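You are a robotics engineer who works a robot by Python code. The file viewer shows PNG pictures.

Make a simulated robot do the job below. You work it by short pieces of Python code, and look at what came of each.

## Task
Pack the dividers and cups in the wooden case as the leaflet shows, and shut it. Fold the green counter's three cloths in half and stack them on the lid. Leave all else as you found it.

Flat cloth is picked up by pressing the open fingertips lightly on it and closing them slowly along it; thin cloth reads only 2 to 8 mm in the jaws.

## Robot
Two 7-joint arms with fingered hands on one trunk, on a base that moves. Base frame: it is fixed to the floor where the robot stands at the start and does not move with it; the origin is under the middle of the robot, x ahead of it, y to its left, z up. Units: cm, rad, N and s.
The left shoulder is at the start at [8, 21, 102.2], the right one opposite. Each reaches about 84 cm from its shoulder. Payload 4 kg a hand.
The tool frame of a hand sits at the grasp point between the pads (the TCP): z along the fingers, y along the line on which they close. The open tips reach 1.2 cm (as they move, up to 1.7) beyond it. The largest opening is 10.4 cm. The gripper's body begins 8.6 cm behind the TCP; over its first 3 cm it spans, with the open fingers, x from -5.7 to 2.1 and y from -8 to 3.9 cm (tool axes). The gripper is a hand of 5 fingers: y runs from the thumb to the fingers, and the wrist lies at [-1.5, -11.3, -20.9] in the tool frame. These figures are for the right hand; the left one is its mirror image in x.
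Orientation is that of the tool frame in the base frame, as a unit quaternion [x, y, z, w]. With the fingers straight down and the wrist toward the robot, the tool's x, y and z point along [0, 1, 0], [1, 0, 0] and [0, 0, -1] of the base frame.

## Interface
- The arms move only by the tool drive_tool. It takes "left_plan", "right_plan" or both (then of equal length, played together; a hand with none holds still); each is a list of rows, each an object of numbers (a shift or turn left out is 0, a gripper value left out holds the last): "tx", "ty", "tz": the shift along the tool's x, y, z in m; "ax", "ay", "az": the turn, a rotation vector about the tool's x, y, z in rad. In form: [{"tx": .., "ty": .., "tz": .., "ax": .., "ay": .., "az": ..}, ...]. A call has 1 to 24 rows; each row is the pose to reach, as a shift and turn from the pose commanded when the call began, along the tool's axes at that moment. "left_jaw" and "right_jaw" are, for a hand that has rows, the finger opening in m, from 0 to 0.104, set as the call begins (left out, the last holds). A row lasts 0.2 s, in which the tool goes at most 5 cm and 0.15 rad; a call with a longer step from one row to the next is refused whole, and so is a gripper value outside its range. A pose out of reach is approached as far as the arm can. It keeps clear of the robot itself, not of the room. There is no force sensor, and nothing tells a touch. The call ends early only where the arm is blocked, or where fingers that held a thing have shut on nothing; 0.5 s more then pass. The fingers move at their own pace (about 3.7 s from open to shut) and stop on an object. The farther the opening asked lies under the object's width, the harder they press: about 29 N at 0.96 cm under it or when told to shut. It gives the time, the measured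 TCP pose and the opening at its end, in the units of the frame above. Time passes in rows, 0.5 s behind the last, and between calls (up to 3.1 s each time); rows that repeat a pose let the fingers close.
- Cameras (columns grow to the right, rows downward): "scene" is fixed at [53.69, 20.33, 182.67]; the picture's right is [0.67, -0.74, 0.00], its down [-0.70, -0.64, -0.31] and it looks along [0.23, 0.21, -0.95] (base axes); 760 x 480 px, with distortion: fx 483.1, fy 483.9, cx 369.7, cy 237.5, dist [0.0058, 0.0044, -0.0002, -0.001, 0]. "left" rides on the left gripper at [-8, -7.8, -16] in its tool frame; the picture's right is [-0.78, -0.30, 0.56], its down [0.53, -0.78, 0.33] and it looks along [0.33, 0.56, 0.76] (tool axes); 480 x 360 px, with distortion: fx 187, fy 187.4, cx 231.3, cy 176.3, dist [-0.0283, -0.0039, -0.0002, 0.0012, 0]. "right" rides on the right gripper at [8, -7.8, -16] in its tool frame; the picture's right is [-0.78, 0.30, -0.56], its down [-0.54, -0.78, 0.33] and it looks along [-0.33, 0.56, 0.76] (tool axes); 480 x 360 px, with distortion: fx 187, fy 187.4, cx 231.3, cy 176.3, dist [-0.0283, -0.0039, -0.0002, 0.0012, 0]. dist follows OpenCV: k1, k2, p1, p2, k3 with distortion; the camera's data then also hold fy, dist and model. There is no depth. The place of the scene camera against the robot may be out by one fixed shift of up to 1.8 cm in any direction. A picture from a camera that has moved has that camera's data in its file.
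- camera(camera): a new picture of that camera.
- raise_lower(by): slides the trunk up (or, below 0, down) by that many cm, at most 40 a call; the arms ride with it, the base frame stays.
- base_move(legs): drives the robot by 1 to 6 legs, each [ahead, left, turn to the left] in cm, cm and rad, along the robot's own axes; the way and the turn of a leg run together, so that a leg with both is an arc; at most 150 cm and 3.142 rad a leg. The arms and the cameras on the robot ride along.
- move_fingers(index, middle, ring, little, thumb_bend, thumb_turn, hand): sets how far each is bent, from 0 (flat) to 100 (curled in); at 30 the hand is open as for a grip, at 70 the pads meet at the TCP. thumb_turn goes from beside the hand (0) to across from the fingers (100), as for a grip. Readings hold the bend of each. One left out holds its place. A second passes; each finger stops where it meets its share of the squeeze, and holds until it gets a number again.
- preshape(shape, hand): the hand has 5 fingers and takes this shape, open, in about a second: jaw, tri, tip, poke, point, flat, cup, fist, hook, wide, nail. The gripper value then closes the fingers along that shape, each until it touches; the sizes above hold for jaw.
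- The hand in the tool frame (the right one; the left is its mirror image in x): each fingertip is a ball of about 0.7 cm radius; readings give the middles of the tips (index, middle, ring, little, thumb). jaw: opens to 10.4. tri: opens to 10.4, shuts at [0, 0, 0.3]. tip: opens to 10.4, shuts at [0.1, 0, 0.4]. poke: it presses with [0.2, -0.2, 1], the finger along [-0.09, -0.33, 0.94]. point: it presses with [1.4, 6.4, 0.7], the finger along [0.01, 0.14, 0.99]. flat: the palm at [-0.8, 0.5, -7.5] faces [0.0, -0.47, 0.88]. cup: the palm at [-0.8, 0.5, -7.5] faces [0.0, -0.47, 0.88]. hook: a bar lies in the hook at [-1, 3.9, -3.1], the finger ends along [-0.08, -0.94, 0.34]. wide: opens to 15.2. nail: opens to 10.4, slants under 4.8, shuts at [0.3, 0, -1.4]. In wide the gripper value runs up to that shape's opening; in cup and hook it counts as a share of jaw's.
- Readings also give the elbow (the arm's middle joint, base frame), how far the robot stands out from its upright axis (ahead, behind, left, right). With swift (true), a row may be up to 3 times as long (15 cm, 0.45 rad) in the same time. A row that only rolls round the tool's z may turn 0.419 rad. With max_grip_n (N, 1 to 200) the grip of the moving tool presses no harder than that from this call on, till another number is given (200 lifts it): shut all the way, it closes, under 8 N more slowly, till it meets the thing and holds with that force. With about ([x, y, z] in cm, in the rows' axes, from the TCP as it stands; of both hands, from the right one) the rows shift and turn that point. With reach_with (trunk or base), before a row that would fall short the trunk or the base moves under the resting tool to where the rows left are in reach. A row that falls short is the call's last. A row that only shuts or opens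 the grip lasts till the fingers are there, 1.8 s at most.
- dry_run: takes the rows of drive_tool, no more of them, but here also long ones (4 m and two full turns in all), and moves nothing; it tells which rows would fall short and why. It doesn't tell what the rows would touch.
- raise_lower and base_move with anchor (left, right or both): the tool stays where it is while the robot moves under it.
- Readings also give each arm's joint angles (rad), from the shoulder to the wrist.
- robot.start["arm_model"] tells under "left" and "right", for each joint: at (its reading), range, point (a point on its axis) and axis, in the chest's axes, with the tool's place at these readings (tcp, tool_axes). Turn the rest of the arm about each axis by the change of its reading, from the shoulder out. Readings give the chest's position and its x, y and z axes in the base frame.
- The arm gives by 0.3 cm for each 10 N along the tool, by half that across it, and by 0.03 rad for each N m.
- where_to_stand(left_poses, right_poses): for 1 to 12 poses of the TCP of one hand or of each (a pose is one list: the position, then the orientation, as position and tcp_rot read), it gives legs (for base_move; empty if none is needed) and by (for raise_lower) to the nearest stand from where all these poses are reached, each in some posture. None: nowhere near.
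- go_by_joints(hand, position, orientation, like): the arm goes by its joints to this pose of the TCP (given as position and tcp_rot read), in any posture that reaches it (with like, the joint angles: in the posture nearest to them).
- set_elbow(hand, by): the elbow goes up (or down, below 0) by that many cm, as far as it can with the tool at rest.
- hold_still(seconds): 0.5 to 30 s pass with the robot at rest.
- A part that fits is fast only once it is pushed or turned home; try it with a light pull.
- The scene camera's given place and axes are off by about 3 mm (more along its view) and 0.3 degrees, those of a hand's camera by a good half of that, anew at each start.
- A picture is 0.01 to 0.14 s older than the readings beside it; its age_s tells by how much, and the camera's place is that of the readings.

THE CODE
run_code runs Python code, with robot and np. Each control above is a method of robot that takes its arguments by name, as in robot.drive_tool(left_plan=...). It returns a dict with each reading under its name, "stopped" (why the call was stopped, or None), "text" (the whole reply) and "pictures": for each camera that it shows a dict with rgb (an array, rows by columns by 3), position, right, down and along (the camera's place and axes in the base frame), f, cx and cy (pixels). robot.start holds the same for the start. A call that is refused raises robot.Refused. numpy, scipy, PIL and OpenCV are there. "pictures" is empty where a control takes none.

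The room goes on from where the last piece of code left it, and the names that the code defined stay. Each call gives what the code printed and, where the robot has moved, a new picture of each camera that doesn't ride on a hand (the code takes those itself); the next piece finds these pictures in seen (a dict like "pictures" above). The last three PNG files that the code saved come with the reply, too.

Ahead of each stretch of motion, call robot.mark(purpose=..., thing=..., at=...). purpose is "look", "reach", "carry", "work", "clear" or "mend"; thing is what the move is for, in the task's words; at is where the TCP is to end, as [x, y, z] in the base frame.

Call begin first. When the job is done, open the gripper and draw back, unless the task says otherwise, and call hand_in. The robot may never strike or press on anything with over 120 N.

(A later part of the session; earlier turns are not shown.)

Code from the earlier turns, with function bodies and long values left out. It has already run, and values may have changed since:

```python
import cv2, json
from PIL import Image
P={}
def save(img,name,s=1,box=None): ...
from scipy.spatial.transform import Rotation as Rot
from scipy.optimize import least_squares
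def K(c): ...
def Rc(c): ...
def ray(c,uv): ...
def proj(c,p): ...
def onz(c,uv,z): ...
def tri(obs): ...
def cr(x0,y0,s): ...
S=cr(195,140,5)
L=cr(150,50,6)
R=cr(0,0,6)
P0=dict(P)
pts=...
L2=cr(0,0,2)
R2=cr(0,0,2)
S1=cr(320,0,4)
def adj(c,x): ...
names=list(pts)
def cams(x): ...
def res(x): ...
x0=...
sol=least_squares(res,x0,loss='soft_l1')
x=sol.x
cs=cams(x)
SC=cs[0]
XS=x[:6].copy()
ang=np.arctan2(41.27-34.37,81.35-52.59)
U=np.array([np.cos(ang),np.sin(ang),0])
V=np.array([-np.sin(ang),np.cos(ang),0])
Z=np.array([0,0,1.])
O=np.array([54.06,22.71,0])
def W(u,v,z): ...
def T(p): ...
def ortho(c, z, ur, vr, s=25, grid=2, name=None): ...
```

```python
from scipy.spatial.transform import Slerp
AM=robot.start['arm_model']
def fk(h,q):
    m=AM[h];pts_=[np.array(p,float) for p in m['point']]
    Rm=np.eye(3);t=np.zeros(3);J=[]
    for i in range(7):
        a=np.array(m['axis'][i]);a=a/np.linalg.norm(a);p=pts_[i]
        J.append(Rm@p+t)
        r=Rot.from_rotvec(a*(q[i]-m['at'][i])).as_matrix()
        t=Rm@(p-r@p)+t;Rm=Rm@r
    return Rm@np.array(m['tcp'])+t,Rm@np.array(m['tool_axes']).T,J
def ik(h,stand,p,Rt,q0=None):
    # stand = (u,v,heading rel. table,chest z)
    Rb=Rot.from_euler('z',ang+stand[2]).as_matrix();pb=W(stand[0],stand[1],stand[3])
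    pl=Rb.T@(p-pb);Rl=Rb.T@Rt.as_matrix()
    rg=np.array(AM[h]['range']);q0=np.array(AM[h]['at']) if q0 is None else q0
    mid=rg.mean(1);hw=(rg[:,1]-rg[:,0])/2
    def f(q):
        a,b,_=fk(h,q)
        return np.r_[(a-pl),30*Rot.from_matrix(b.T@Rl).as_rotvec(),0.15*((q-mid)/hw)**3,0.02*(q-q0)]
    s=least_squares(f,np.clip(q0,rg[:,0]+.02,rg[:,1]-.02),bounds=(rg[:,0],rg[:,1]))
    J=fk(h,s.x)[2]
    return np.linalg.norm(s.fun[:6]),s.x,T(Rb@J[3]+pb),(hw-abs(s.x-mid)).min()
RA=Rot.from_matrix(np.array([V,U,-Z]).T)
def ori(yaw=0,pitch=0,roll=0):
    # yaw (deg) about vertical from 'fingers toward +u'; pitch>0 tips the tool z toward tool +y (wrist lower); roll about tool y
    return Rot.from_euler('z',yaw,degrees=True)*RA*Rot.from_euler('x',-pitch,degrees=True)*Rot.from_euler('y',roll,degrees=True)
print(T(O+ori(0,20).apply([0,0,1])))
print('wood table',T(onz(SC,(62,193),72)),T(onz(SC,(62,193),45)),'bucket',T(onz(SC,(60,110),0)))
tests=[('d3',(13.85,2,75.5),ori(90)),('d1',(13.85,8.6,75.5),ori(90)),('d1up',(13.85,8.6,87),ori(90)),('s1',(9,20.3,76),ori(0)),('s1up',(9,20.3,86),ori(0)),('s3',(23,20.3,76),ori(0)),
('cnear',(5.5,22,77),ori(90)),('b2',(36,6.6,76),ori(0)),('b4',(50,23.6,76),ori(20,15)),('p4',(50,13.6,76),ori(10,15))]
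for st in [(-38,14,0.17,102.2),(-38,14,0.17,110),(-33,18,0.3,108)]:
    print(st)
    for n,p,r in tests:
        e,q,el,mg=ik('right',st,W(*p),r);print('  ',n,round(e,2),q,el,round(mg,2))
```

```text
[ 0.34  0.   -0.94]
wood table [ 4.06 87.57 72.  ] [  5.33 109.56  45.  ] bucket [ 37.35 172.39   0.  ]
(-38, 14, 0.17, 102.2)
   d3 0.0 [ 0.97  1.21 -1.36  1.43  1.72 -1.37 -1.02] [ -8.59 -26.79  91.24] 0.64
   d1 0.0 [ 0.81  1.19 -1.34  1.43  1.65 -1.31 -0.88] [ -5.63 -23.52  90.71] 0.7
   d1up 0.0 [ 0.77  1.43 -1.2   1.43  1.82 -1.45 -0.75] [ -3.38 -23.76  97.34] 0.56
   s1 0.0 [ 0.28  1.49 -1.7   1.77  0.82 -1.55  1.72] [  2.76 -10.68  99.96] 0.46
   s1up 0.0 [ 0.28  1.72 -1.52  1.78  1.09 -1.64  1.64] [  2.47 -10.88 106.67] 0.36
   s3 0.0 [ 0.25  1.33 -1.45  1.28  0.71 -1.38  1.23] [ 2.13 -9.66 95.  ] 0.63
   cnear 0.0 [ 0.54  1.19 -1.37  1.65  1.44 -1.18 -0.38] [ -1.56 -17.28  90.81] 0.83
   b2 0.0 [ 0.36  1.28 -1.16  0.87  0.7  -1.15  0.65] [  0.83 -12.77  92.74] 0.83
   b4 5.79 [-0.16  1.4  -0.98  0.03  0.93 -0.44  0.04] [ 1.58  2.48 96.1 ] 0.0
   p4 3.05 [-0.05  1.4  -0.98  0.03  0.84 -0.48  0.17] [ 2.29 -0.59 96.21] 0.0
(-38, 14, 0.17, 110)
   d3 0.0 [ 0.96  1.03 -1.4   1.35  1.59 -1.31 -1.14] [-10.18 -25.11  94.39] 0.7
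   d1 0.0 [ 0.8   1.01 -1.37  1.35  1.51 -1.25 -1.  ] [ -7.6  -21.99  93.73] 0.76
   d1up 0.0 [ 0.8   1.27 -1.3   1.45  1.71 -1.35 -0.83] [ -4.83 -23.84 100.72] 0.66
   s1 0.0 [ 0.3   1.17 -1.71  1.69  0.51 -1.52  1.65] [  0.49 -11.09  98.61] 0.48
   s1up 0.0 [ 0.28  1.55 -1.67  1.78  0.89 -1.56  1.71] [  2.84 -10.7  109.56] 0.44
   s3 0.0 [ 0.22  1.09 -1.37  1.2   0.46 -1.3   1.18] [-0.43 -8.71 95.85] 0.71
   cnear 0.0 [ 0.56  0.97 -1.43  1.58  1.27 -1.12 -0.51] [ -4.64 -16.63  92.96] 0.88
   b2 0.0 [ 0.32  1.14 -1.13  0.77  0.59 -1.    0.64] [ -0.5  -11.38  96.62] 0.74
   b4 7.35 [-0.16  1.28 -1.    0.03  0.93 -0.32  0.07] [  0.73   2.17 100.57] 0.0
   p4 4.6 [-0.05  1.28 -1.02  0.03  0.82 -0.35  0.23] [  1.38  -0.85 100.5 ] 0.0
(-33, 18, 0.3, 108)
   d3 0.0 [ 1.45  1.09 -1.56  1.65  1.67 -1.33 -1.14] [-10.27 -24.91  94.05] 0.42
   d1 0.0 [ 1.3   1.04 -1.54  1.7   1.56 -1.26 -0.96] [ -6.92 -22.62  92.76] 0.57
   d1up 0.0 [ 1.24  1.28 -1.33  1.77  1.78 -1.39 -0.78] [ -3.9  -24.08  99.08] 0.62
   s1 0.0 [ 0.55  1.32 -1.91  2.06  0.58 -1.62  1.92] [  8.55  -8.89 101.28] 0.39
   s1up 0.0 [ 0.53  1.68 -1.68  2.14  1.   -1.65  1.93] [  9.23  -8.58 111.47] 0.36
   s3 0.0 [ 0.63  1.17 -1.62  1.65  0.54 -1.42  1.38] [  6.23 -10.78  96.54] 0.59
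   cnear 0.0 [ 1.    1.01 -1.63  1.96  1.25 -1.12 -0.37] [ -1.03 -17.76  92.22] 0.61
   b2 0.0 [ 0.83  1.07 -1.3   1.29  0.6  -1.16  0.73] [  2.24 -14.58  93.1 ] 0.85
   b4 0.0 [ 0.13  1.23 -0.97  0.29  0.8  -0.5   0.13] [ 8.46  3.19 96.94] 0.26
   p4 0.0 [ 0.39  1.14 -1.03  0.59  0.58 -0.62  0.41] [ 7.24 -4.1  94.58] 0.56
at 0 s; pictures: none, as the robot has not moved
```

```python
ST=dict(robot.start)
def upd(r):
    for k,v in r.items():
        if k not in('pictures',): ST[k]=v
    if r.get('stopped'): print('STOPPED:',r['stopped'])
    return r
def pose(h): return np.array(ST[h+'_position'],float),Rot.from_quat(ST[h+'_tcp_rot'])
def ypr(Rt):
    m=(RA.inv()*Rt)
    # decompose as ori(yaw,pitch,roll)
    a=m.as_euler('ZXY',degrees=True); return np.array([-a[0],-a[1],a[2]])
def show(h):
    p,r=pose(h);print(h,'uvz',T(p),'ypr',ypr(r),'gap',ST[h+'_finger_gap'],'elbow',T(ST[h+'_elbow']),'q',ST[h+'_joint angles'],'t',ST['time_s'])
def path(p0,r0,wps,v=3.5,w=0.12,blend=2.0,ease=True):
    # wps: (pos,rot[,v]); returns poses per row, corners rounded
    ps=[p0];rs=[r0];ts=[0.]
    for wp in wps:
        vv=wp[2] if len(wp)>2 else v
        d=max(np.linalg.norm(wp[0]-ps[-1])/vv,(rs[-1].inv()*wp[1]).magnitude()/w,1e-3)
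        ps.append(np.array(wp[0],float));rs.append(wp[1]);ts.append(ts[-1]+d)
    ts=np.array(ts);ps=np.array(ps);sl=Slerp(ts,Rot.concatenate(rs))
    return ts,ps,sl
def sample(pth,n=None,sm=0.6):
    ts,ps,sl=pth;Tt=ts[-1]
    if n is None: n=max(1,int(np.ceil(Tt+2*sm-1e-6)))
    out=[]
    for i in range(1,n+1):
        t=-sm+(Tt+2*sm)*i/n
        tt=np.clip(t+np.linspace(-sm,sm,9),0,Tt)
        out.append((np.array([np.interp(tt,ts,ps[:,k]).mean() for k in range(3)]),sl(tt).mean()))
    return out
def rows(p0,r0,poses):
    o=[]
    for p,r in poses:
        t=r0.inv().apply(p-p0)/100;a=(r0.inv()*r).as_rotvec()
        o.append(dict(tx=float(t[0]),ty=float(t[1]),tz=float(t[2]),ax=float(a[0]),ay=float(a[1]),az=float(a[2])))
    return o
def drive(plans,jaws=None,dry=False,ref=None,**kw):
    # plans: {hand: list of poses}
    ref=dict(ref) if ref else {h:pose(h) for h in plans}
    n=len(next(iter(plans.values())));i=0;r=None
    nch=int(np.ceil(n/24));ch=int(np.ceil(n/nch))
    if dry:
        idx=np.unique(np.round(np.linspace(0,n-1,min(n,24))).astype(int))
        r=robot.dry_run(**{h+'_plan':rows(*ref[h],[plans[h][j] for j in idx]) for h in plans});print(r['text'][:600]);return r
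    while i<n:
        a={h+'_plan':rows(*ref[h],plans[h][i:i+ch]) for h in plans}
        if jaws and i==0:
            for h,j in jaws.items():
                if j is not None: a[h+'_jaw']=j/100
        r=upd(robot.drive_tool(**a,**kw))
        for h in plans: ref[h]=plans[h][min(i+ch,n)-1]
        i+=ch
        if r.get('stopped'): break
    for h in plans: show(h)
    return r
def go(h,wps,jaw=None,v=3.5,w=0.12,sm=0.6,hold=0,dry=False,**kw):
    wps=[(W(*x[0]),)+tuple(x[1:]) for x in wps]
    ps=sample(path(*pose(h),wps,v,w),sm=sm);ps+= [ps[-1]]*hold
    return drive({h:ps},{h:jaw},dry=dry,**kw)
def grip(h,jaw,n=1,**kw):
    return drive({h:[pose(h)]*n},{h:jaw},**kw)
def mark(purpose,thing,uvz): robot.mark(purpose=purpose,thing=thing,at=[float(round(a,1)) for a in W(*uvz)])
def stand():
    c=np.array(ST['chest position']);ax=ST['chest axes'][0];t=T(c)
    return np.array([t[0],t[1],np.arctan2(ax[1],ax[0])-ang,t[2]])
def leg_to(s1,s0=None):
    s0=stand() if s0 is None else s0
    d=np.array(s1[:2])-s0[:2];th=s1[2]-s0[2];c,s=np.cos(s0[2]),np.sin(s0[2])
    b=np.array([c*d[0]+s*d[1],-s*d[0]+c*d[1]])
    if abs(th)>1e-4:
        A=np.array([[np.sin(th),-(1-np.cos(th))],[1-np.cos(th),np.sin(th)]])/th;b=np.linalg.solve(A,b)
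    return [float(b[0]),float(b[1]),float(th)]
def along_leg(leg,f,s0=None):
    s0=stand() if s0 is None else s0
    th=leg[2]*f;b=np.array(leg[:2])*f
    if abs(th)>1e-4: b=np.array([[np.sin(th),-(1-np.cos(th))],[1-np.cos(th),np.sin(th)]])/th@b
    c,s=np.cos(s0[2]),np.sin(s0[2]);return np.array([s0[0]+c*b[0]-s*b[1],s0[1]+s*b[0]+c*b[1],s0[2]+th])
def carry_pt(p,s0,s1):
    d=np.array(p[:2])-s0[:2];th=s1[2]-s0[2];c,s=np.cos(th),np.sin(th)
    return np.array([s1[0]+c*d[0]-s*d[1],s1[1]+s*d[0]+c*d[1],p[2]])
def cam(c):
    r=robot.camera(camera=c);p=r['pictures'][c]
    upd({k:v for k,v in r.items() if k not in('text','stopped')})
    return adj(p,XS) if c=='scene' else p
print(ypr(ori(30,10,5)))
s0=stand();S1_=np.array([-33,17,0.3]);leg=leg_to(S1_);print(s0,leg)
for f in np.linspace(0,1,11): print(round(f,1),along_leg(leg,f),carry_pt(T(pose('left')[0]),s0,along_leg(leg,f)))
pre=carry_pt((13.85,2,90),S1_,s0);yw=90-np.degrees(S1_[2]-s0[2]);print(pre,yw)
go('right',[(pre,ori(yw))],dry=True)
mark('reach','first divider',(13.85,2,75.6))
r=upd(robot.preshape(shape='tri',hand='right'));print(r['text'])
go('right',[(pre,ori(yw))],jaw=2.0)
print(ST['right_bend'],ST['right_fingertips'])
save(cam('right')['rgb'],'r.png',2)
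```

```text
[30. 10.  5.]
[-57.62  -9.42  -0.24 102.16] [25.76324991177517, 25.918638524884713, 0.5354660748819953]
0.0 [-57.62  -9.42  -0.24] [-11.76  17.68  91.51]
0.1 [-54.56  -7.42  -0.18] [-10.22  22.1   91.51]
0.2 [-51.61  -5.25  -0.13] [-8.92 26.59 91.51]
0.3 [-48.79  -2.94  -0.07] [-7.86 31.15 91.51]
0.4 [-46.09  -0.47  -0.02] [-7.04 35.76 91.51]
0.5 [-43.53   2.13   0.03] [-6.47 40.4  91.51]
0.6 [-41.11   4.87   0.09] [-6.16 45.07 91.51]
0.7 [-38.84   7.74   0.14] [-6.09 49.74 91.51]
0.8 [-36.73  10.72   0.19] [-6.27 54.42 91.51]
0.9 [-34.78  13.81   0.25] [-6.71 59.08 91.51]
1.0 [-33.   17.    0.3] [-7.39 63.7  91.51]
[-24.98 -46.22  90.  ] 59.32005383682557
every row is in reach
right fingertips at the last pose, as now bent (base frame): [[41.6, -22.4, 89.7], [43.3, -22.8, 89.6], [44.9, -23.3, 90.0], [46.3, -24.0, 91.9], [38.7, -33.8, 89.8]]
time_s: 0.9
left_position: [38.52, 37.18, 91.53]
left_tcp_rot: [0.708, 0.706, -0.002, -0.001]
left_finger_gap: 10.37
left_shape: jaw
left_bend: [30.0, 30.0, 30.0, 30.0, 30.0, 97.0]
left_fingertips: [[-0.52, 5.85, 0.28], [1.12, 5.88, 0.41], [2.85, 6.01, 0.01], [4.32, 5.72, -1.84], [-0.01, -5.9, 0.26]]
left_joint angles: [1.541, 1.292, -0.887, 2.042, 1.365, -1.693, 0.309]
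left_elbow: [7.3, 49.5, 92.7]
right_position: [49.34, -1.67, 94.43]
right_tcp_rot: [0.708, 0.707, -0.001, 0.0]
right_finger_gap: 10.21
right_shape: tri
right_bend: [31.0, 30.0, 92.0, 93.0, 30.0, 97.0]
right_fingertips: [[0.91, 5.8, 0.23], [-0.88, 5.86, 0.49], [-2.47, -0.75, -4.99], [-3.63, -0.94, -5.59], [-0.02, -5.94, 0.23]]
right_joint angles: [0.319, 1.763, -1.25, 1.677, 1.159, -1.717, 1.279]
right_elbow: [35.5, -32.1, 107.3]
trunk travel left (down, up): [-39.7, 44.3]
robot x, y, heading: [0.33, -0.09, 0.003]
stands out: [57.0, 27.0, 56.0, 38.0]
chest position: [0.23, 0.11, 102.16]
chest axes: [[1.0, 0.0, -0.0022], [0.0, 1.0, -0.0011], [0.0022, 0.0011, 1.0]]
right uvz [-25.01 -46.27  90.03] ypr [59.26  0.1   0.13] gap 1.93 elbow [-53.28 -60.24  92.7 ] q [1.218, 1.286, -0.939, 1.698, 1.845, -1.777, -0.742] t 3.8
[62.0, 62.0, 95.0, 96.0, 62.0, 100.0] [[0.77, 1.68, 0.48], [-0.93, 1.61, 0.39], [-2.56, -0.68, -5.52], [-3.67, -0.82, -6.19], [-0.02, -1.79, 0.29]]
at 4 s; pictures: scene, r.png
```

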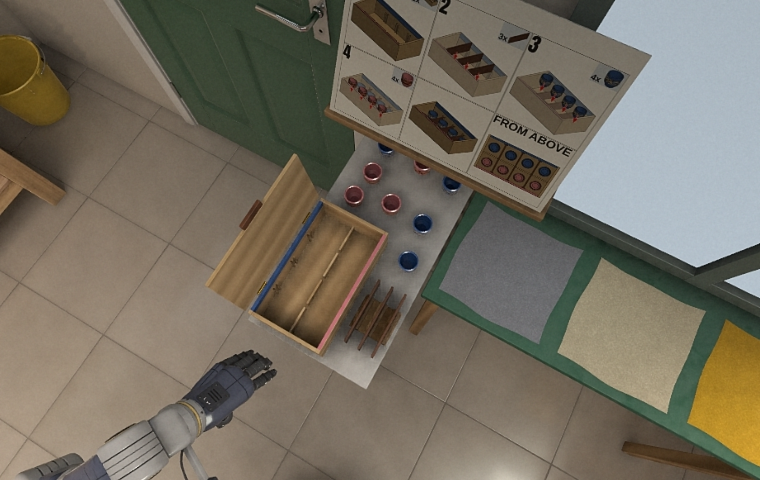

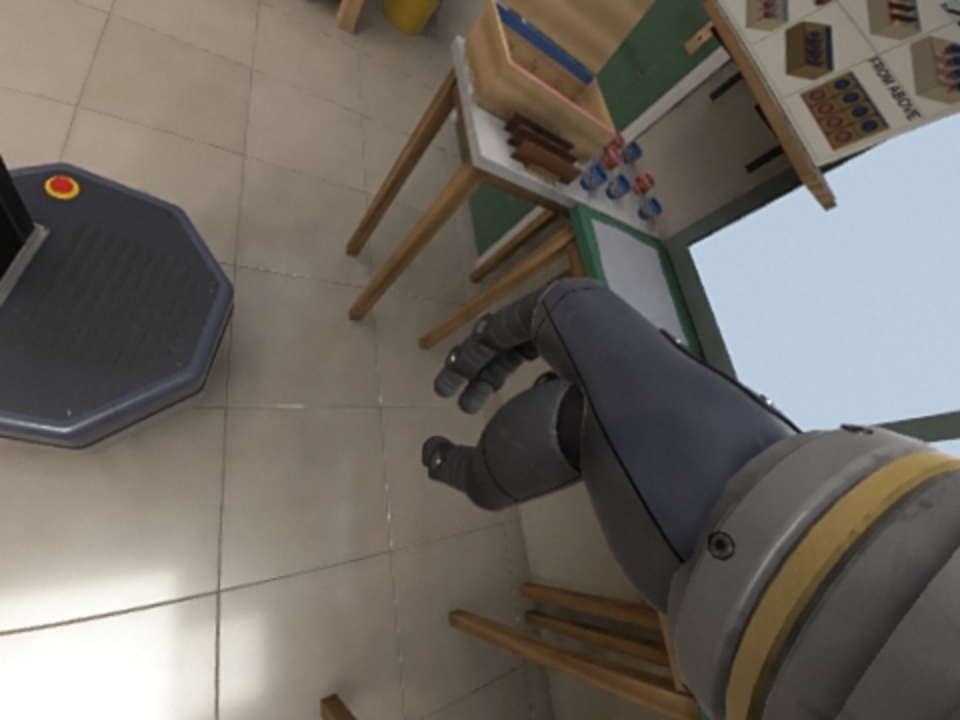

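```python
PICS={'r0':P0['right'],'l0':P0['left'],'s0':SC}
PICS['r1']=cam('right')
s0=stand();mid=np.array([-52,5,0.02]);l1=leg_to(mid);l2=leg_to(S1_,mid);print(l1,l2)
for lg,sa in((l1,s0),(l2,mid)):
    for f in (0.33,0.66,1): print(carry_pt(T(pose('left')[0]),s0,along_leg(lg,f,sa)),carry_pt(T(pose('right')[0]),s0,along_leg(lg,f,sa)))
mark('reach','first divider',(13.85,2,90))
r=upd(robot.base_move(legs=[l1,l2]));print(stand(),ST['robot x, y, heading']);show('right');show('left')
PICS['r2']=cam('right');PICS['l2']=cam('left');PICS['s2']=cam('scene')
save(PICS['r2']['rgb'],'r.png',3);save(PICS['l2']['rgb'],'l.png',2)
```

```text
[4.097779723508268, 15.073465718799376, 0.2554660748819953] [20.736810757510334, 8.848558451810064, 0.27999999999999997]
[-11.91  26.02  91.56] [-19.74 -38.77  90.03]
[-12.78  34.37  91.56] [-15.13 -30.85  90.03]
[-14.41  42.86  91.56] [-11.1  -22.32  90.03]
[-11.43  49.53  91.56] [ -2.12 -15.06  90.03]
[-9.08 56.45 91.56] [ 6.15 -7.01 90.03]
[-7.34 63.77 91.56] [13.86  2.05 90.03]
[-33.2   17.28   0.3  102.17] [17.37, 31.58, 0.532]
right uvz [13.67  2.29 89.95] ypr [89.95  0.14  0.21] gap 1.93 elbow [ -3.59 -24.14  92.6 ] q [1.216, 1.286, -0.939, 1.695, 1.843, -1.777, -0.744] t 6.9
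left uvz [-7.47 63.99 91.49] ypr [17.02 -0.36 -0.07] gap 10.37 elbow [-41.03  66.7   92.7 ] q [1.539, 1.29, -0.89, 2.04, 1.363, -1.691, 0.309] t 6.9
at 7 s; pictures: scene, r.png, l.png
```

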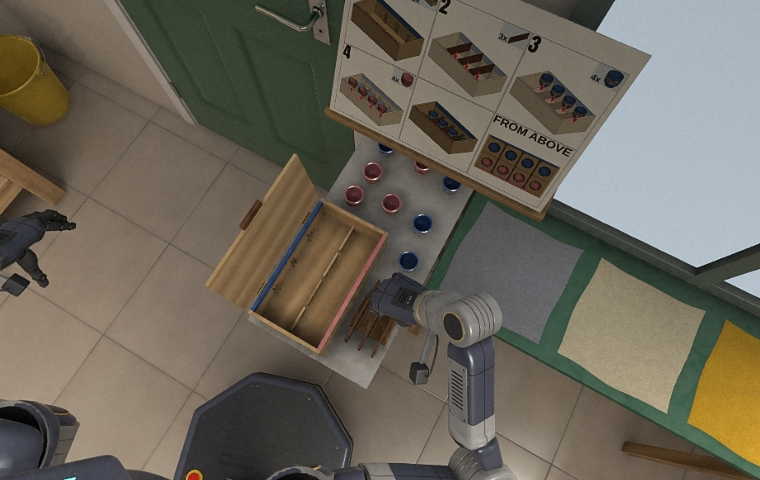

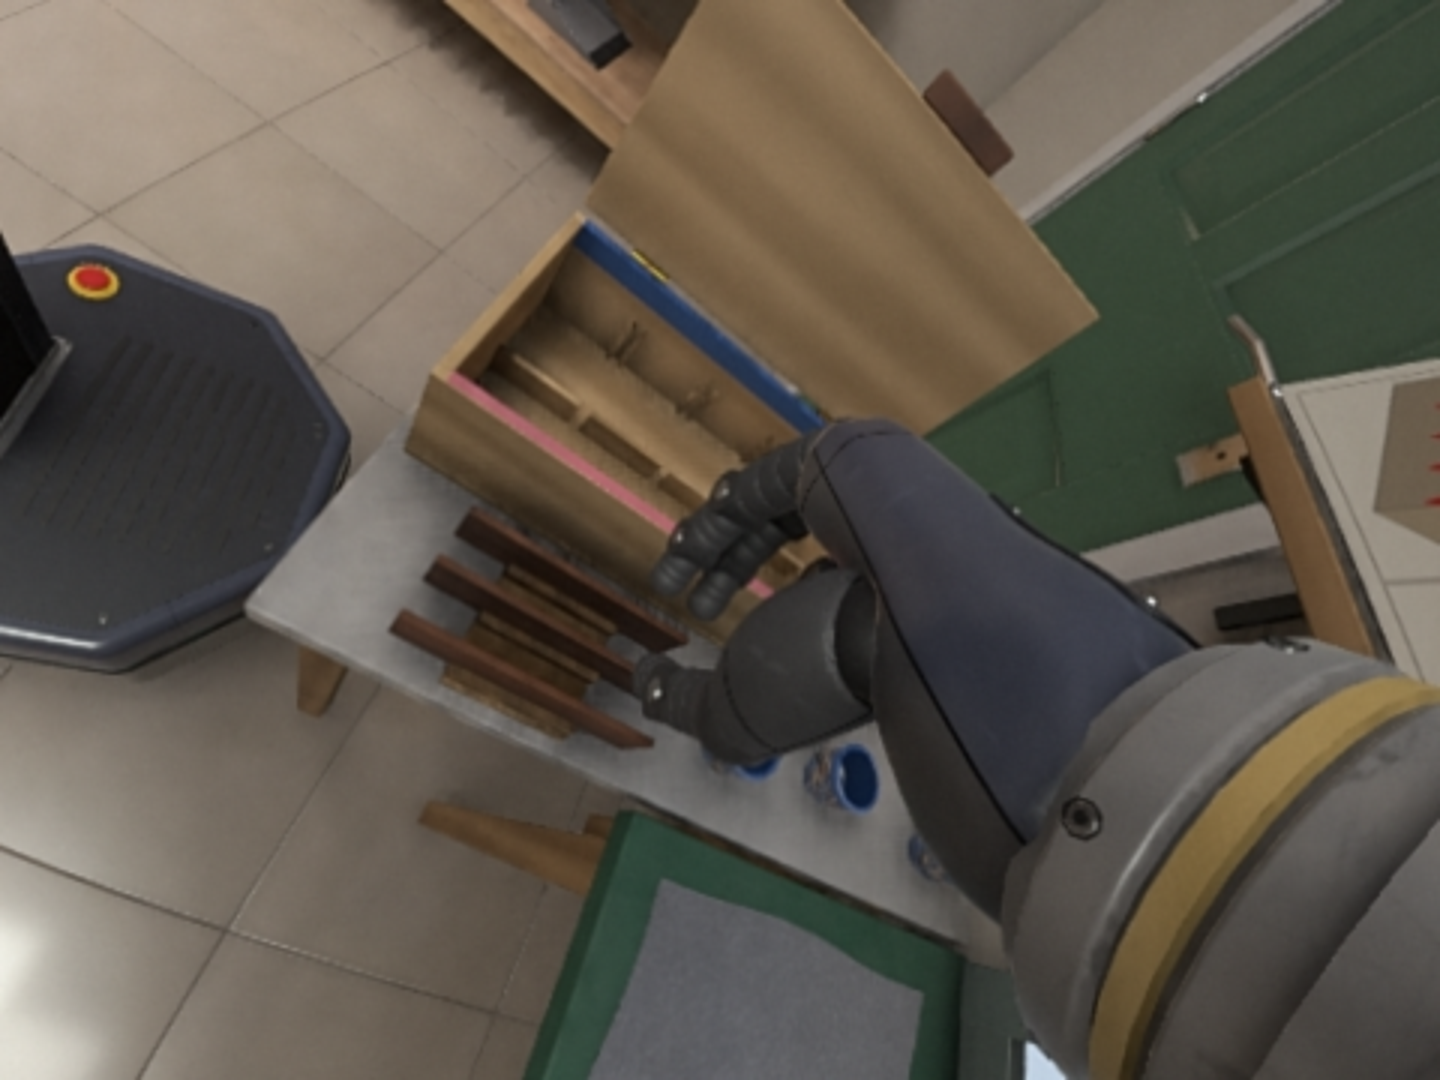

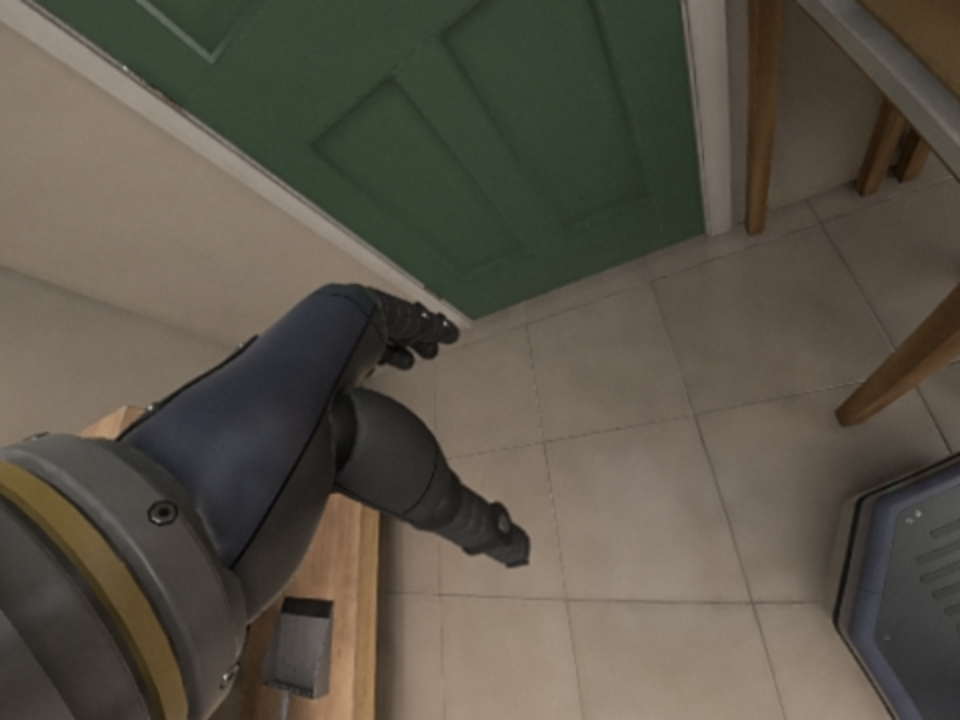

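```python
def overlay(c,segs,name,s=6,box=None,pts_=None,gain=1.0):
    img=np.clip(c['rgb'].astype(float)*gain,0,255).astype('u1')
    if box is None:
        al=np.array([proj(c,W(*p)) for sg in segs for p in sg[:2]]);al=al[~np.isnan(al).any(1)]
        box=(int(max(0,al[:,0].min()-8)),int(max(0,al[:,1].min()-8)),int(min(img.shape[1],al[:,0].max()+8)),int(min(img.shape[0],al[:,1].max()+8)))
    im=cv2.resize(img[box[1]:box[3],box[0]:box[2]],None,fx=s,fy=s,interpolation=cv2.INTER_CUBIC)
    f=lambda uv:((uv-np.array(box[:2])+0.5)*s-0.5)
    for sg in segs:
        a,b=W(*sg[0]),W(*sg[1]);col=sg[2] if len(sg)>2 else (0,255,0)
        uv=proj(c,np.linspace(a,b,12))
        if np.isnan(uv).any():continue
        cv2.polylines(im,[(f(uv)*16).astype('i4')],False,col,1,cv2.LINE_AA,4)
    for p in (pts_ or []):
        uv=proj(c,W(*p))
        if not np.isnan(uv).any(): cv2.circle(im,tuple((f(uv)*16).astype(int)),48,(255,255,0),1,cv2.LINE_AA,4)
    Image.fromarray(im).save(name);print(name,'box',box,'s',s)
    return im
def rect(u0,u1,v0,v1,z,col=(0,255,0)):
    p=[(u0,v0,z),(u1,v0,z),(u1,v1,z),(u0,v1,z)];return [(p[i],p[(i+1)%4],col) for i in range(4)]
def circ(u,v,z,r,col=(0,255,0),n=20):
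    a=np.linspace(0,2*np.pi,n+1);return [((u+r*np.cos(a[i]),v+r*np.sin(a[i]),z),(u+r*np.cos(a[i+1]),v+r*np.sin(a[i+1]),z),col) for i in range(n)]
segs=rect(1.2,31,11.65,28.9,80.6)+rect(2,30.1,12.5,28.1,80.6)+rect(2,30.1,12.5,28.1,72.7,(0,200,255))+[((0,0,71.8),(56,0,71.8)),((0,0,71.8),(0,30.6,71.8))]
for v in(2.0,5.3,8.6): segs+=rect(6.18,21.55,v-.28,v+.28,76.4)
overlay(PICS['r2'],segs,'a.png',6,(75,60,295,280),gain=1.4)
save(np.clip(PICS['r2']['rgb']*1.5,0,255).astype('u1'),'b.png',9,(125,60,285,190))
save(PICS['s2']['rgb'],'c.png',6,(340,250,520,420))
```

```text
a.png box (75, 60, 295, 280) s 6
at 7 s; pictures: a.png, b.png, c.png
```

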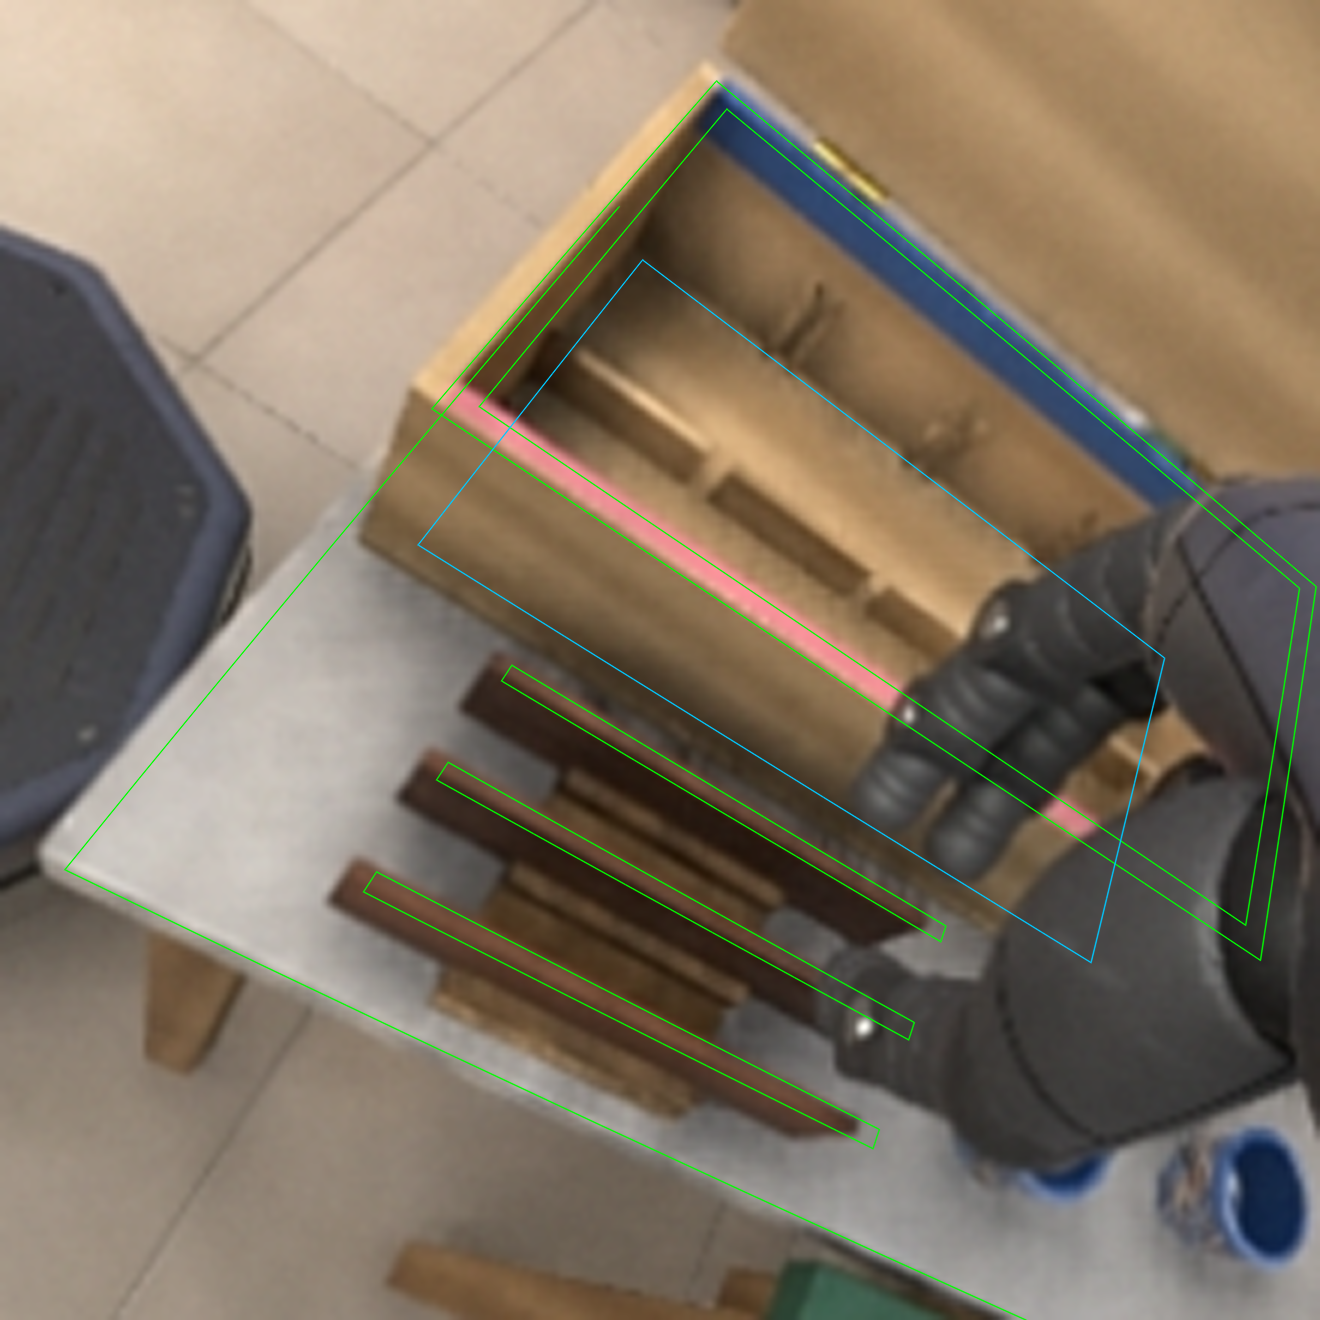

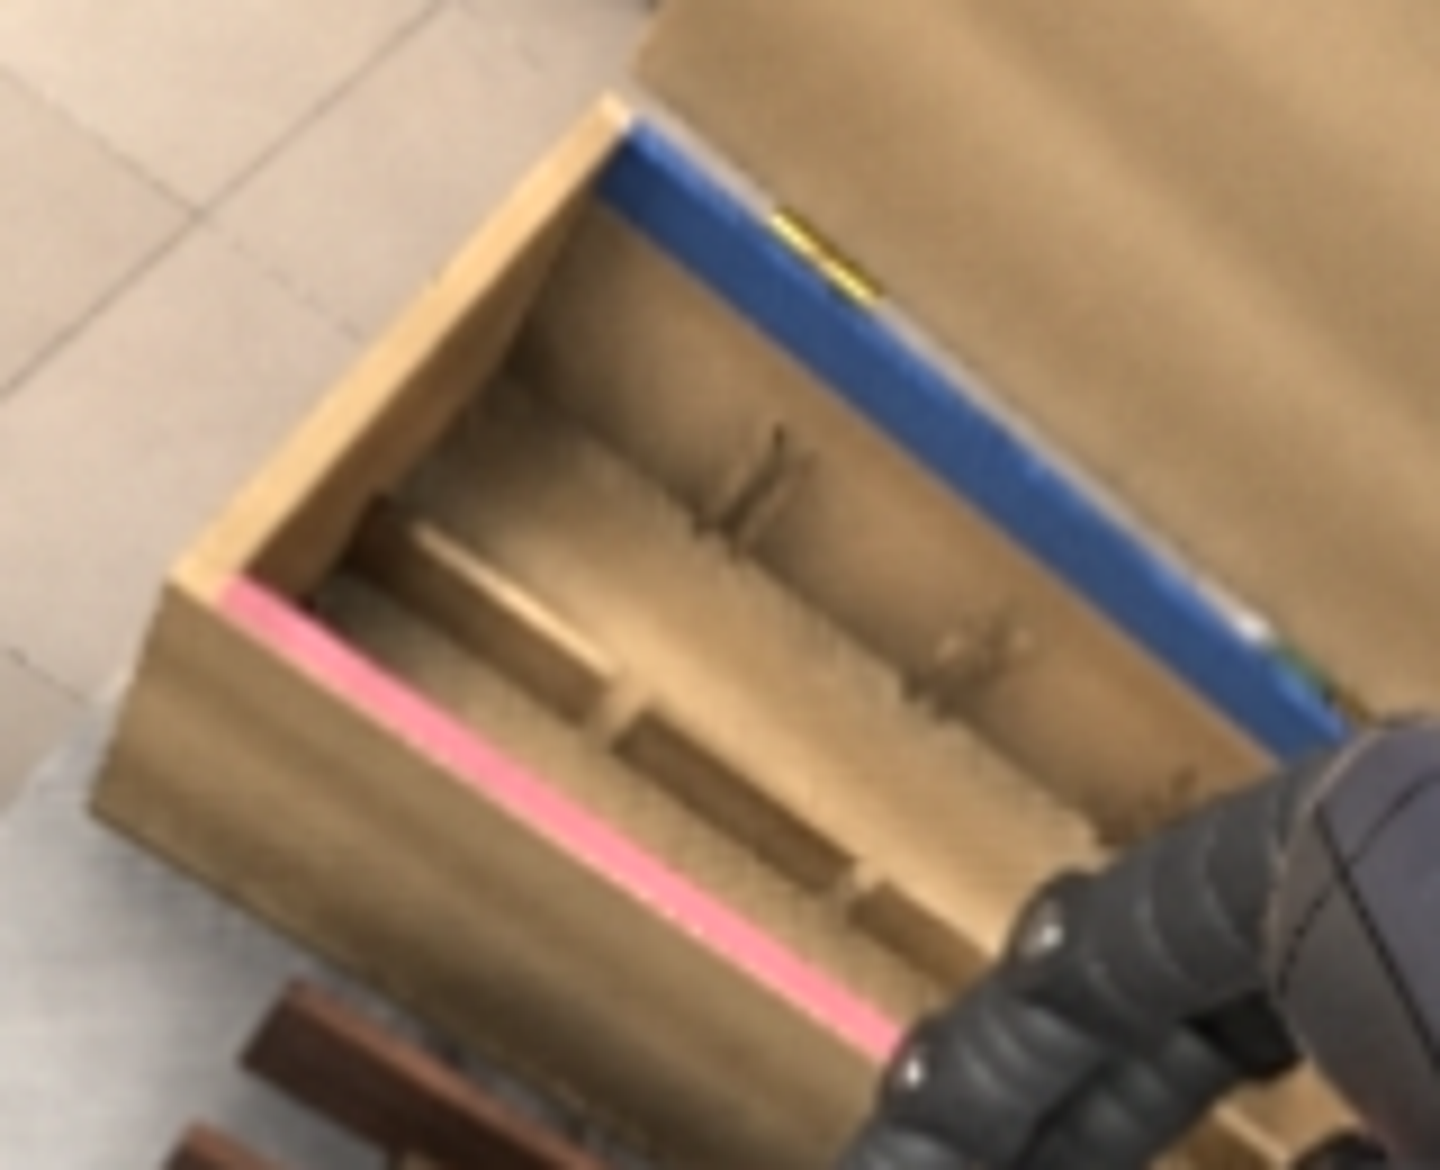

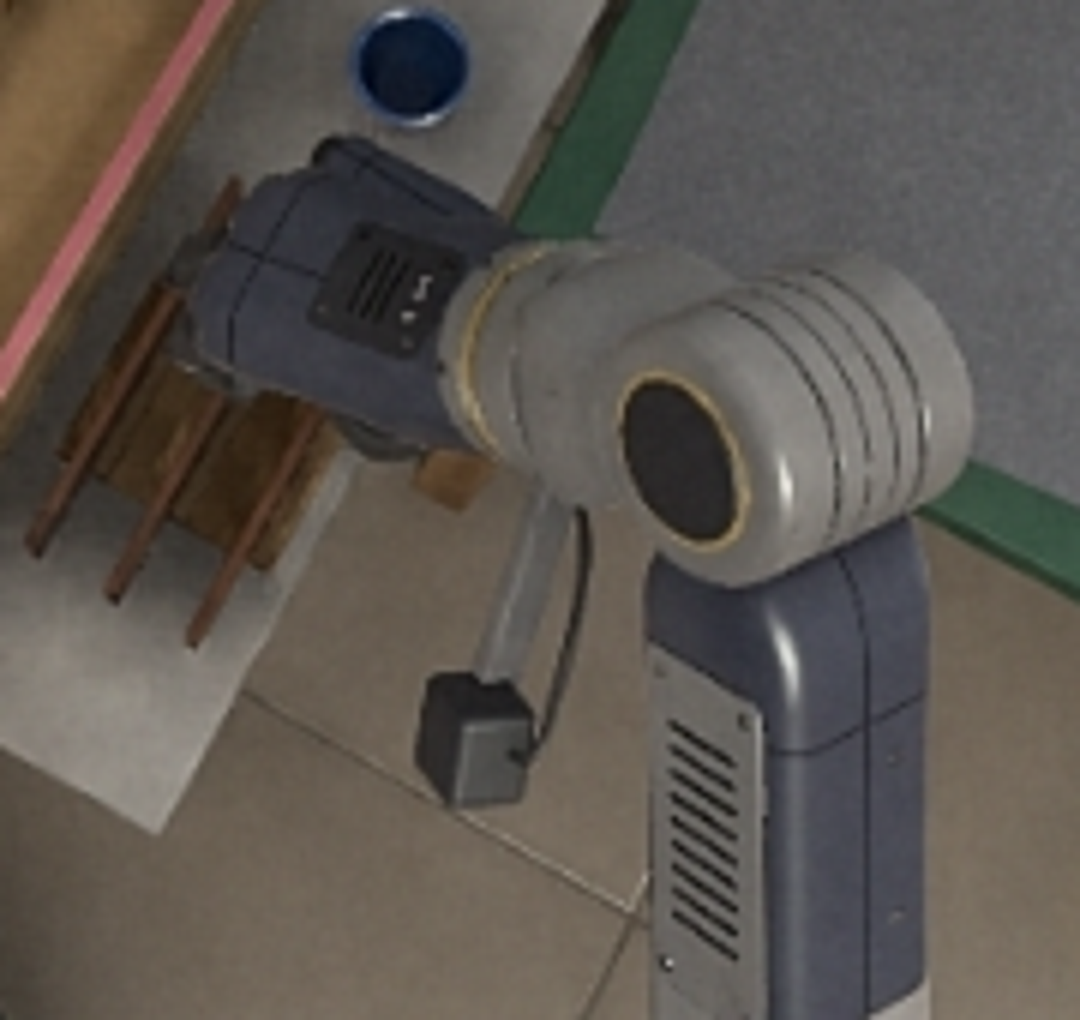

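```python
from scipy.ndimage import map_coordinates, gaussian_filter
PICS['s0raw']=P0['scene']
def cadj(c,x):
    # x: shift and turn in the camera's own axes
    M=Rc(c).T;return adj(c,np.r_[M@x[:3],M@x[3:6]])
def badj(c,x,ctr):
    r=Rot.from_euler('z',x[2]);c=dict(c);c['position']=ctr+r.apply(c['position']-ctr)+np.array([x[0],x[1],0])
    for k in('right','down','along'):c[k]=r.apply(c[k])
    return c
A2=cr(75,60,6);B2=cr(125,60,9);R3=cr(0,0,3)
obs={n:dict(zip(['s0','l0','r0'],v)) for n,v in pts.items()}
obs['tablecorner']['r2']=A2(40,852)
obs['caseNR']['r2']=B2(172,575)
obs['caseNL']={'s0':S(266,860),'r2':B2(608,88)}
obs['d1near']['r2']=A2(497,660);obs['d2near']['r2']=A2(428,756);obs['d3near']['r2']=A2(352,866)
obs['d3far']['r2']=A2(860,1128);obs['d1far']['r2']=A2(925,918)
obs['lidF']['r2']=R3(1098,318);obs['green']['r2']=R3(622,813);obs['clothA']['r2']=R3(663,879);obs['clothC']['r2']=R3(924,992)
obs['ledgeL']['r2']=R3(1228,390)
obs['gap1']={'s0':S(556,830),'r2':B2(637,684)}
tips=[((0.77,1.68,0.48),R3(672,577)),((-0.93,1.61,0.39),R3(708,599))]
r2pose=pose('right');ctr2=np.array(ST['chest position'])
for t,uv in tips+[((-0.02,-1.79,0.29),R3(655,672))]: print(proj(PICS['r2'],r2pose[0]+r2pose[1].apply(t)),uv)
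def bundle(basesig):
    names=list(obs)
    def cams(x):
        return {'s0':adj(P0['scene'],x[:6]),'l0':cadj(cadj(P0['left'],x[6:12]),x[21:27]),'r0':cadj(cadj(P0['right'],x[12:18]),x[27:33]),'r2':badj(cadj(cadj(PICS['r2'],x[12:18]),x[33:39]),x[18:21],ctr2)}
    def res(x):
        cs=cams(x);r=[]
        for j,n in enumerate(names):
            for k,uv in obs[n].items():
                if uv: r+=list((proj(cs[k],x[39+3*j:42+3*j])-uv)/0.4)
        sg=np.r_[[1]*3,[.004]*3,([.15]*3+[.003]*3)*2,basesig,basesig,basesig/100,([.06]*3+[.0015]*3)*3]
        return np.r_[r,x[:39]/sg]
    c0=cams(np.zeros(39))
    x0=np.concatenate([np.zeros(39)]+[tri([(c0[k],uv) for k,uv in obs[n].items() if uv])[0] for n in names])
    sol=least_squares(res,x0,loss='soft_l1');x=sol.x;cs=cams(x)
    np.set_printoptions(precision=3);print('cost',sol.cost,'\nscene',x[:6],'\nleft',x[6:12],'\nright',x[12:18],'\nbase',x[18:21],'\n',x[21:39].reshape(3,6));np.set_printoptions(precision=2)
    for j,n in enumerate(names):
        p=x[39+3*j:42+3*j];print(n,T(p),{k:np.round(proj(cs[k],p)-uv,1).tolist() for k,uv in obs[n].items() if uv})
    return x
xa=bundle(0.01);xb=bundle(0.5)
```

```text
[224.18 195.07] (223.5, 191.83333333333334)
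[236.51 203.05] (235.5, 199.16666666666666)
[220.43 227.81] (217.83333333333334, 223.5)
cost 40.761735584499206 
scene [-0.469  0.231 -1.395  0.001  0.003  0.   ] 
left [-0.022  0.015 -0.076  0.     0.004 -0.002] 
right [-0.039  0.168 -0.023 -0.001  0.003 -0.002] 
base [ 0. -0.  0.] 
 [[-0.004  0.002 -0.011  0.     0.001 -0.   ]
 [-0.012  0.003 -0.    -0.    -0.     0.   ]
 [ 0.006  0.016 -0.004  0.     0.001 -0.001]]
tablecorner [-0.39 -0.12 72.05] {'s0': [0.2, 0.2], 'l0': [0.3, 0.2], 'r0': [-0.2, -0.4], 'r2': [0.1, 0.2]}
d3near [ 5.81  1.9  76.57] {'s0': [0.1, -0.3], 'r0': [-0.0, -0.0], 'r2': [-0.2, 0.0]}
d3far [21.07  1.92 76.44] {'s0': [0.1, -0.0], 'l0': [-0.4, 0.1], 'r0': [0.3, -0.0], 'r2': [-0.2, -0.2]}
d2near [ 5.85  5.14 76.77] {'s0': [0.2, -0.4], 'r0': [-0.1, 0.0], 'r2': [-0.2, -0.0]}
d2far [21.09  5.28 76.35] {'s0': [-0.1, 0.1], 'l0': [-0.6, 0.0], 'r0': [0.2, 0.1]}
d1near [ 5.92  8.47 76.57] {'s0': [-0.1, -0.5], 'r0': [0.1, -0.1], 'r2': [-0.5, -0.0]}
d1far [21.01  8.53 76.52] {'s0': [-0.0, 0.3], 'l0': [-0.3, -0.1], 'r0': [-0.3, 0.3], 'r2': [0.4, 0.3]}
green [23.39 -1.29 72.11] {'s0': [0.1, 1.1], 'l0': [-0.4, -0.0], 'r0': [-0.1, 0.8], 'r2': [3.3, -0.1]}
cupB [28.17  4.95 76.15] {'s0': [-0.1, -0.0], 'l0': [0.2, 0.1], 'r0': [0.1, -0.1]}
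caseNR [ 0.82 11.53 80.95] {'s0': [-0.6, 0.1], 'l0': [0.1, -0.2], 'r2': [0.1, 0.1]}
caseFR [30.38 11.53 80.75] {'s0': [-0.1, -0.1], 'l0': [0.1, -0.1]}
ledgeL [ 38.99  30.43 101.65] {'s0': [0.0, 0.1], 'l0': [0.8, 0.6], 'r2': [1.2, -0.1]}
clothA [26.63 -3.98 72.49] {'s0': [-1.9, -0.3], 'l0': [0.2, -0.3], 'r0': [0.2, 0.2], 'r2': [-0.0, 0.0]}
clothB [ 26.31 -28.62  72.53] {'s0': [0.0, -0.1], 'l0': [0.1, -0.1], 'r0': [-0.2, -0.1]}
clothC [51.33 -4.77 72.76] {'s0': [0.6, 0.0], 'l0': [0.3, 0.1], 'r0': [-0.1, -0.7], 'r2': [-0.2, -0.1]}
clothD [ 51.43 -29.81  72.49] {'s0': [-0.1, -0.1], 'r0': [0.2, 0.1]}
lidF [30.51 32.42 97.9 ] {'s0': [0.5, -0.1], 'l0': [-1.2, -0.0], 'r2': [-0.7, -0.1]}
caseNL [ 0.85 28.64 81.04] {'s0': [-0.1, 0.7], 'r2': [0.5, 0.1]}
gap1 [ 8.4  19.94 75.54] {'s0': [0.0, -0.1], 'r2': [-0.1, -0.0]}
cost 39.71154142996547 
scene [-0.271  0.218 -0.714  0.001  0.003  0.   ] 
left [-0.063  0.006 -0.055  0.     0.002 -0.002] 
right [-0.011  0.067  0.04  -0.001  0.005 -0.001] 
base [ 0.36  -0.248  0.001] 
 [[-0.009  0.001 -0.008  0.     0.001 -0.   ]
 [-0.004  0.005  0.008 -0.     0.     0.   ]
 [ 0.002  0.005 -0.002  0.     0.001 -0.   ]]
tablecorner [-0.1  -0.15 71.77] {'s0': [0.2, 0.2], 'l0': [0.2, 0.1], 'r0': [-0.2, -0.3], 'r2': [0.1, 0.1]}
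d3near [ 6.14  1.88 76.34] {'s0': [0.1, -0.3], 'r0': [0.0, 0.0], 'r2': [-0.2, -0.1]}
d3far [21.54  1.9  76.2 ] {'s0': [0.1, -0.0], 'l0': [-0.4, 0.1], 'r0': [0.4, -0.0], 'r2': [-0.3, -0.2]}
d2near [ 6.18  5.14 76.53] {'s0': [0.2, -0.4], 'r0': [-0.0, 0.0], 'r2': [-0.2, -0.1]}
d2far [21.57  5.29 76.11] {'s0': [-0.1, 0.1], 'l0': [-0.6, 0.0], 'r0': [0.2, 0.1]}
d1near [ 6.25  8.51 76.33] {'s0': [-0.1, -0.5], 'r0': [0.0, -0.1], 'r2': [-0.5, 0.0]}
d1far [21.48  8.57 76.27] {'s0': [-0.0, 0.3], 'l0': [-0.3, -0.0], 'r0': [-0.3, 0.2], 'r2': [0.4, 0.4]}
green [23.88 -1.33 71.83] {'s0': [0.1, 1.1], 'l0': [-0.4, -0.0], 'r0': [-0.1, 0.8], 'r2': [3.3, -0.1]}
cupB [28.71  4.96 75.9 ] {'s0': [-0.1, -0.0], 'l0': [0.2, 0.1], 'r0': [0.1, -0.1]}
caseNR [ 1.1  11.59 80.74] {'s0': [-0.6, 0.2], 'l0': [0.0, -0.2], 'r2': [0.1, 0.1]}
caseFR [30.92 11.6  80.57] {'s0': [-0.1, -0.1], 'l0': [0.1, -0.1]}
ledgeL [ 39.59  30.65 101.69] {'s0': [0.0, 0.0], 'l0': [0.9, 0.6], 'r2': [1.0, -0.1]}
clothA [27.15 -4.05 72.22] {'s0': [-1.9, -0.3], 'l0': [0.2, -0.3], 'r0': [0.1, 0.2], 'r2': [-0.0, 0.0]}
clothB [ 26.84 -28.91  72.26] {'s0': [0.0, -0.1], 'l0': [0.1, -0.1], 'r0': [-0.2, -0.0]}
clothC [52.07 -4.84 72.52] {'s0': [0.6, 0.0], 'l0': [0.3, 0.0], 'r0': [-0.2, -0.8], 'r2': [-0.2, -0.1]}
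clothD [ 52.16 -30.11  72.27] {'s0': [-0.1, -0.1], 'r0': [0.2, 0.1]}
lidF [31.04 32.67 97.9 ] {'s0': [0.5, -0.1], 'l0': [-1.2, -0.0], 'r2': [-0.8, -0.1]}
caseNL [ 1.13 28.84 80.88] {'s0': [-0.1, 0.7], 'r2': [0.5, 0.1]}
gap1 [ 8.75 20.07 75.32] {'s0': [0.0, -0.1], 'r2': [-0.0, -0.0]}
at 7 s; pictures: none, as the robot has not moved
```

```python
XS=xa[:6].copy();XH={'left':xa[6:12].copy(),'right':xa[12:18].copy()}
RAW={'r0':P0['right'],'l0':P0['left'],'r1':PICS['r1'],'r2':PICS['r2'],'s0':P0['scene']}
def cal(raw,c): return adj(raw,XS) if c=='scene' else cadj(raw,XH[c])
def cam(c,key=None):
    r=robot.camera(camera=c);p=r['pictures'][c]
    upd({k:v for k,v in r.items() if k not in('text','stopped')})
    if key: RAW[key]=p
    return cal(p,c)
C={k:cal(v,{'r':'right','l':'left','s':'scene'}[k[0]]) for k,v in RAW.items()}
def onv(c,uv,v):
    d=ray(c,uv);return T(c['position']+d*(v-T(c['position'])[1])/(d@V))
def onu(c,uv,u):
    d=ray(c,uv);return T(c['position']+d*(u-T(c['position'])[0])/(d@U))
print('d3 bottom',onv(C['r2'],A2(329,903),1.63),onv(C['r0'],R(345,652),1.63))
print('d1 bottom',onv(C['r2'],A2(459,707),8.23),onv(C['r0'],R(82,542),8.23))
print('rack rib top',onv(C['r0'],R(300,497),4.5),onv(C['r2'],A2(515,868),4.5))
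print('ridge',[onv(C['r2'],B2(*p),19.85) for p in[(585,728),(612,690),(612,750),(650,708),(825,895),(857,862),(848,912),(885,880)]])
print('floor at blue wall',[onv(C['r2'],B2(*p),27.85) for p in[(640,480),(830,620),(1020,765)]])
print('ribs',[onv(C['r2'],B2(*p),27.5) for p in[(778,428),(700,525),(738,548),(810,455),(950,635),(1020,635),(908,688),(940,712),(1190,775)]])
def ortho_v(c,v,ur,zr,s=50,gain=1.5):
    us=np.arange(ur[0],ur[1],1/s);zs=np.arange(zr[1],zr[0],-1/s)
    zz,uu=np.meshgrid(zs,us,indexing='ij')
    p=(O+uu[...,None]*U+v*V+zz[...,None]*Z).reshape(-1,3)
    uv=proj(c,p).reshape(uu.shape+(2,)).astype('f4')
    im=cv2.remap(np.clip(c['rgb']*gain,0,255).astype('u1'),uv[...,0],uv[...,1],cv2.INTER_CUBIC)
    for u in range(int(np.ceil(ur[0])),int(ur[1])+1):
        X=int((u-ur[0])*s);cv2.line(im,(X,0),(X,10),(0,255,255));cv2.putText(im,str(u),(X+2,22),0,0.45,(255,255,0))
    for z in range(int(np.ceil(zr[0])),int(zr[1])+1):
        Y=int((zr[1]-z)*s);cv2.line(im,(0,Y),(10,Y),(0,255,255));cv2.putText(im,str(z),(12,Y+4),0,0.45,(255,255,0))
    return im
Image.fromarray(np.vstack([ortho_v(C['r2'],27.6,(0,27),(71,82)),ortho_v(C['r2'],19.85,(0,27),(71,78))])).save('a.png')
def tipsegs(h):
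    p,r=pose(h);return [T(p+r.apply(t)) for t in ST[h+'_fingertips']]
def showtips(c,h,name,box,s=8,segs=[],gain=1.5):
    im=overlay(c,segs,name,s,box,gain=gain)
    for t in tipsegs(h):
        w=W(*t);uv=proj(c,w);rad=0.7*c['f']/((w-c['position'])@c['along'])
        cv2.circle(im,tuple((((uv-np.array(box[:2])+0.5)*s-0.5)*16).astype(int)),int(rad*s*16),(255,255,0),1,cv2.LINE_AA,4)
    Image.fromarray(im).save(name)
showtips(C['r2'],'right','b.png',(200,130,320,260))
```

```text
d3 bottom [ 5.84  1.63 73.42] [ 5.55  1.63 73.31]
d1 bottom [ 5.82  8.23 73.18] [ 5.82  8.23 72.97]
rack rib top [ 9.43  4.5  74.  ] [ 9.41  4.5  74.25]
ridge [array([ 8.09, 19.85, 73.21]), array([ 8.03, 19.85, 74.95]), array([ 8.89, 19.85, 73.11]), array([ 8.94, 19.85, 75.22]), array([15.16, 19.85, 73.26]), array([15.03, 19.85, 75.05]), array([15.9 , 19.85, 73.23]), array([15.84, 19.85, 75.11])]
floor at blue wall [array([ 5.97, 27.85, 72.91]), array([12.07, 27.85, 73.07]), array([18.81, 27.85, 73.11])]
ribs [array([ 7.89, 27.5 , 77.49]), array([ 7.83, 27.5 , 73.28]), array([ 8.95, 27.5 , 73.46]), array([ 8.88, 27.5 , 77.45]), array([14.57, 27.5 , 75.66]), array([15.84, 27.5 , 77.16]), array([14.84, 27.5 , 73.18]), array([15.96, 27.5 , 73.19]), array([21.97, 27.5 , 77.07])]
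b.png box (200, 130, 320, 260) s 8
at 7 s; pictures: a.png, b.png
```

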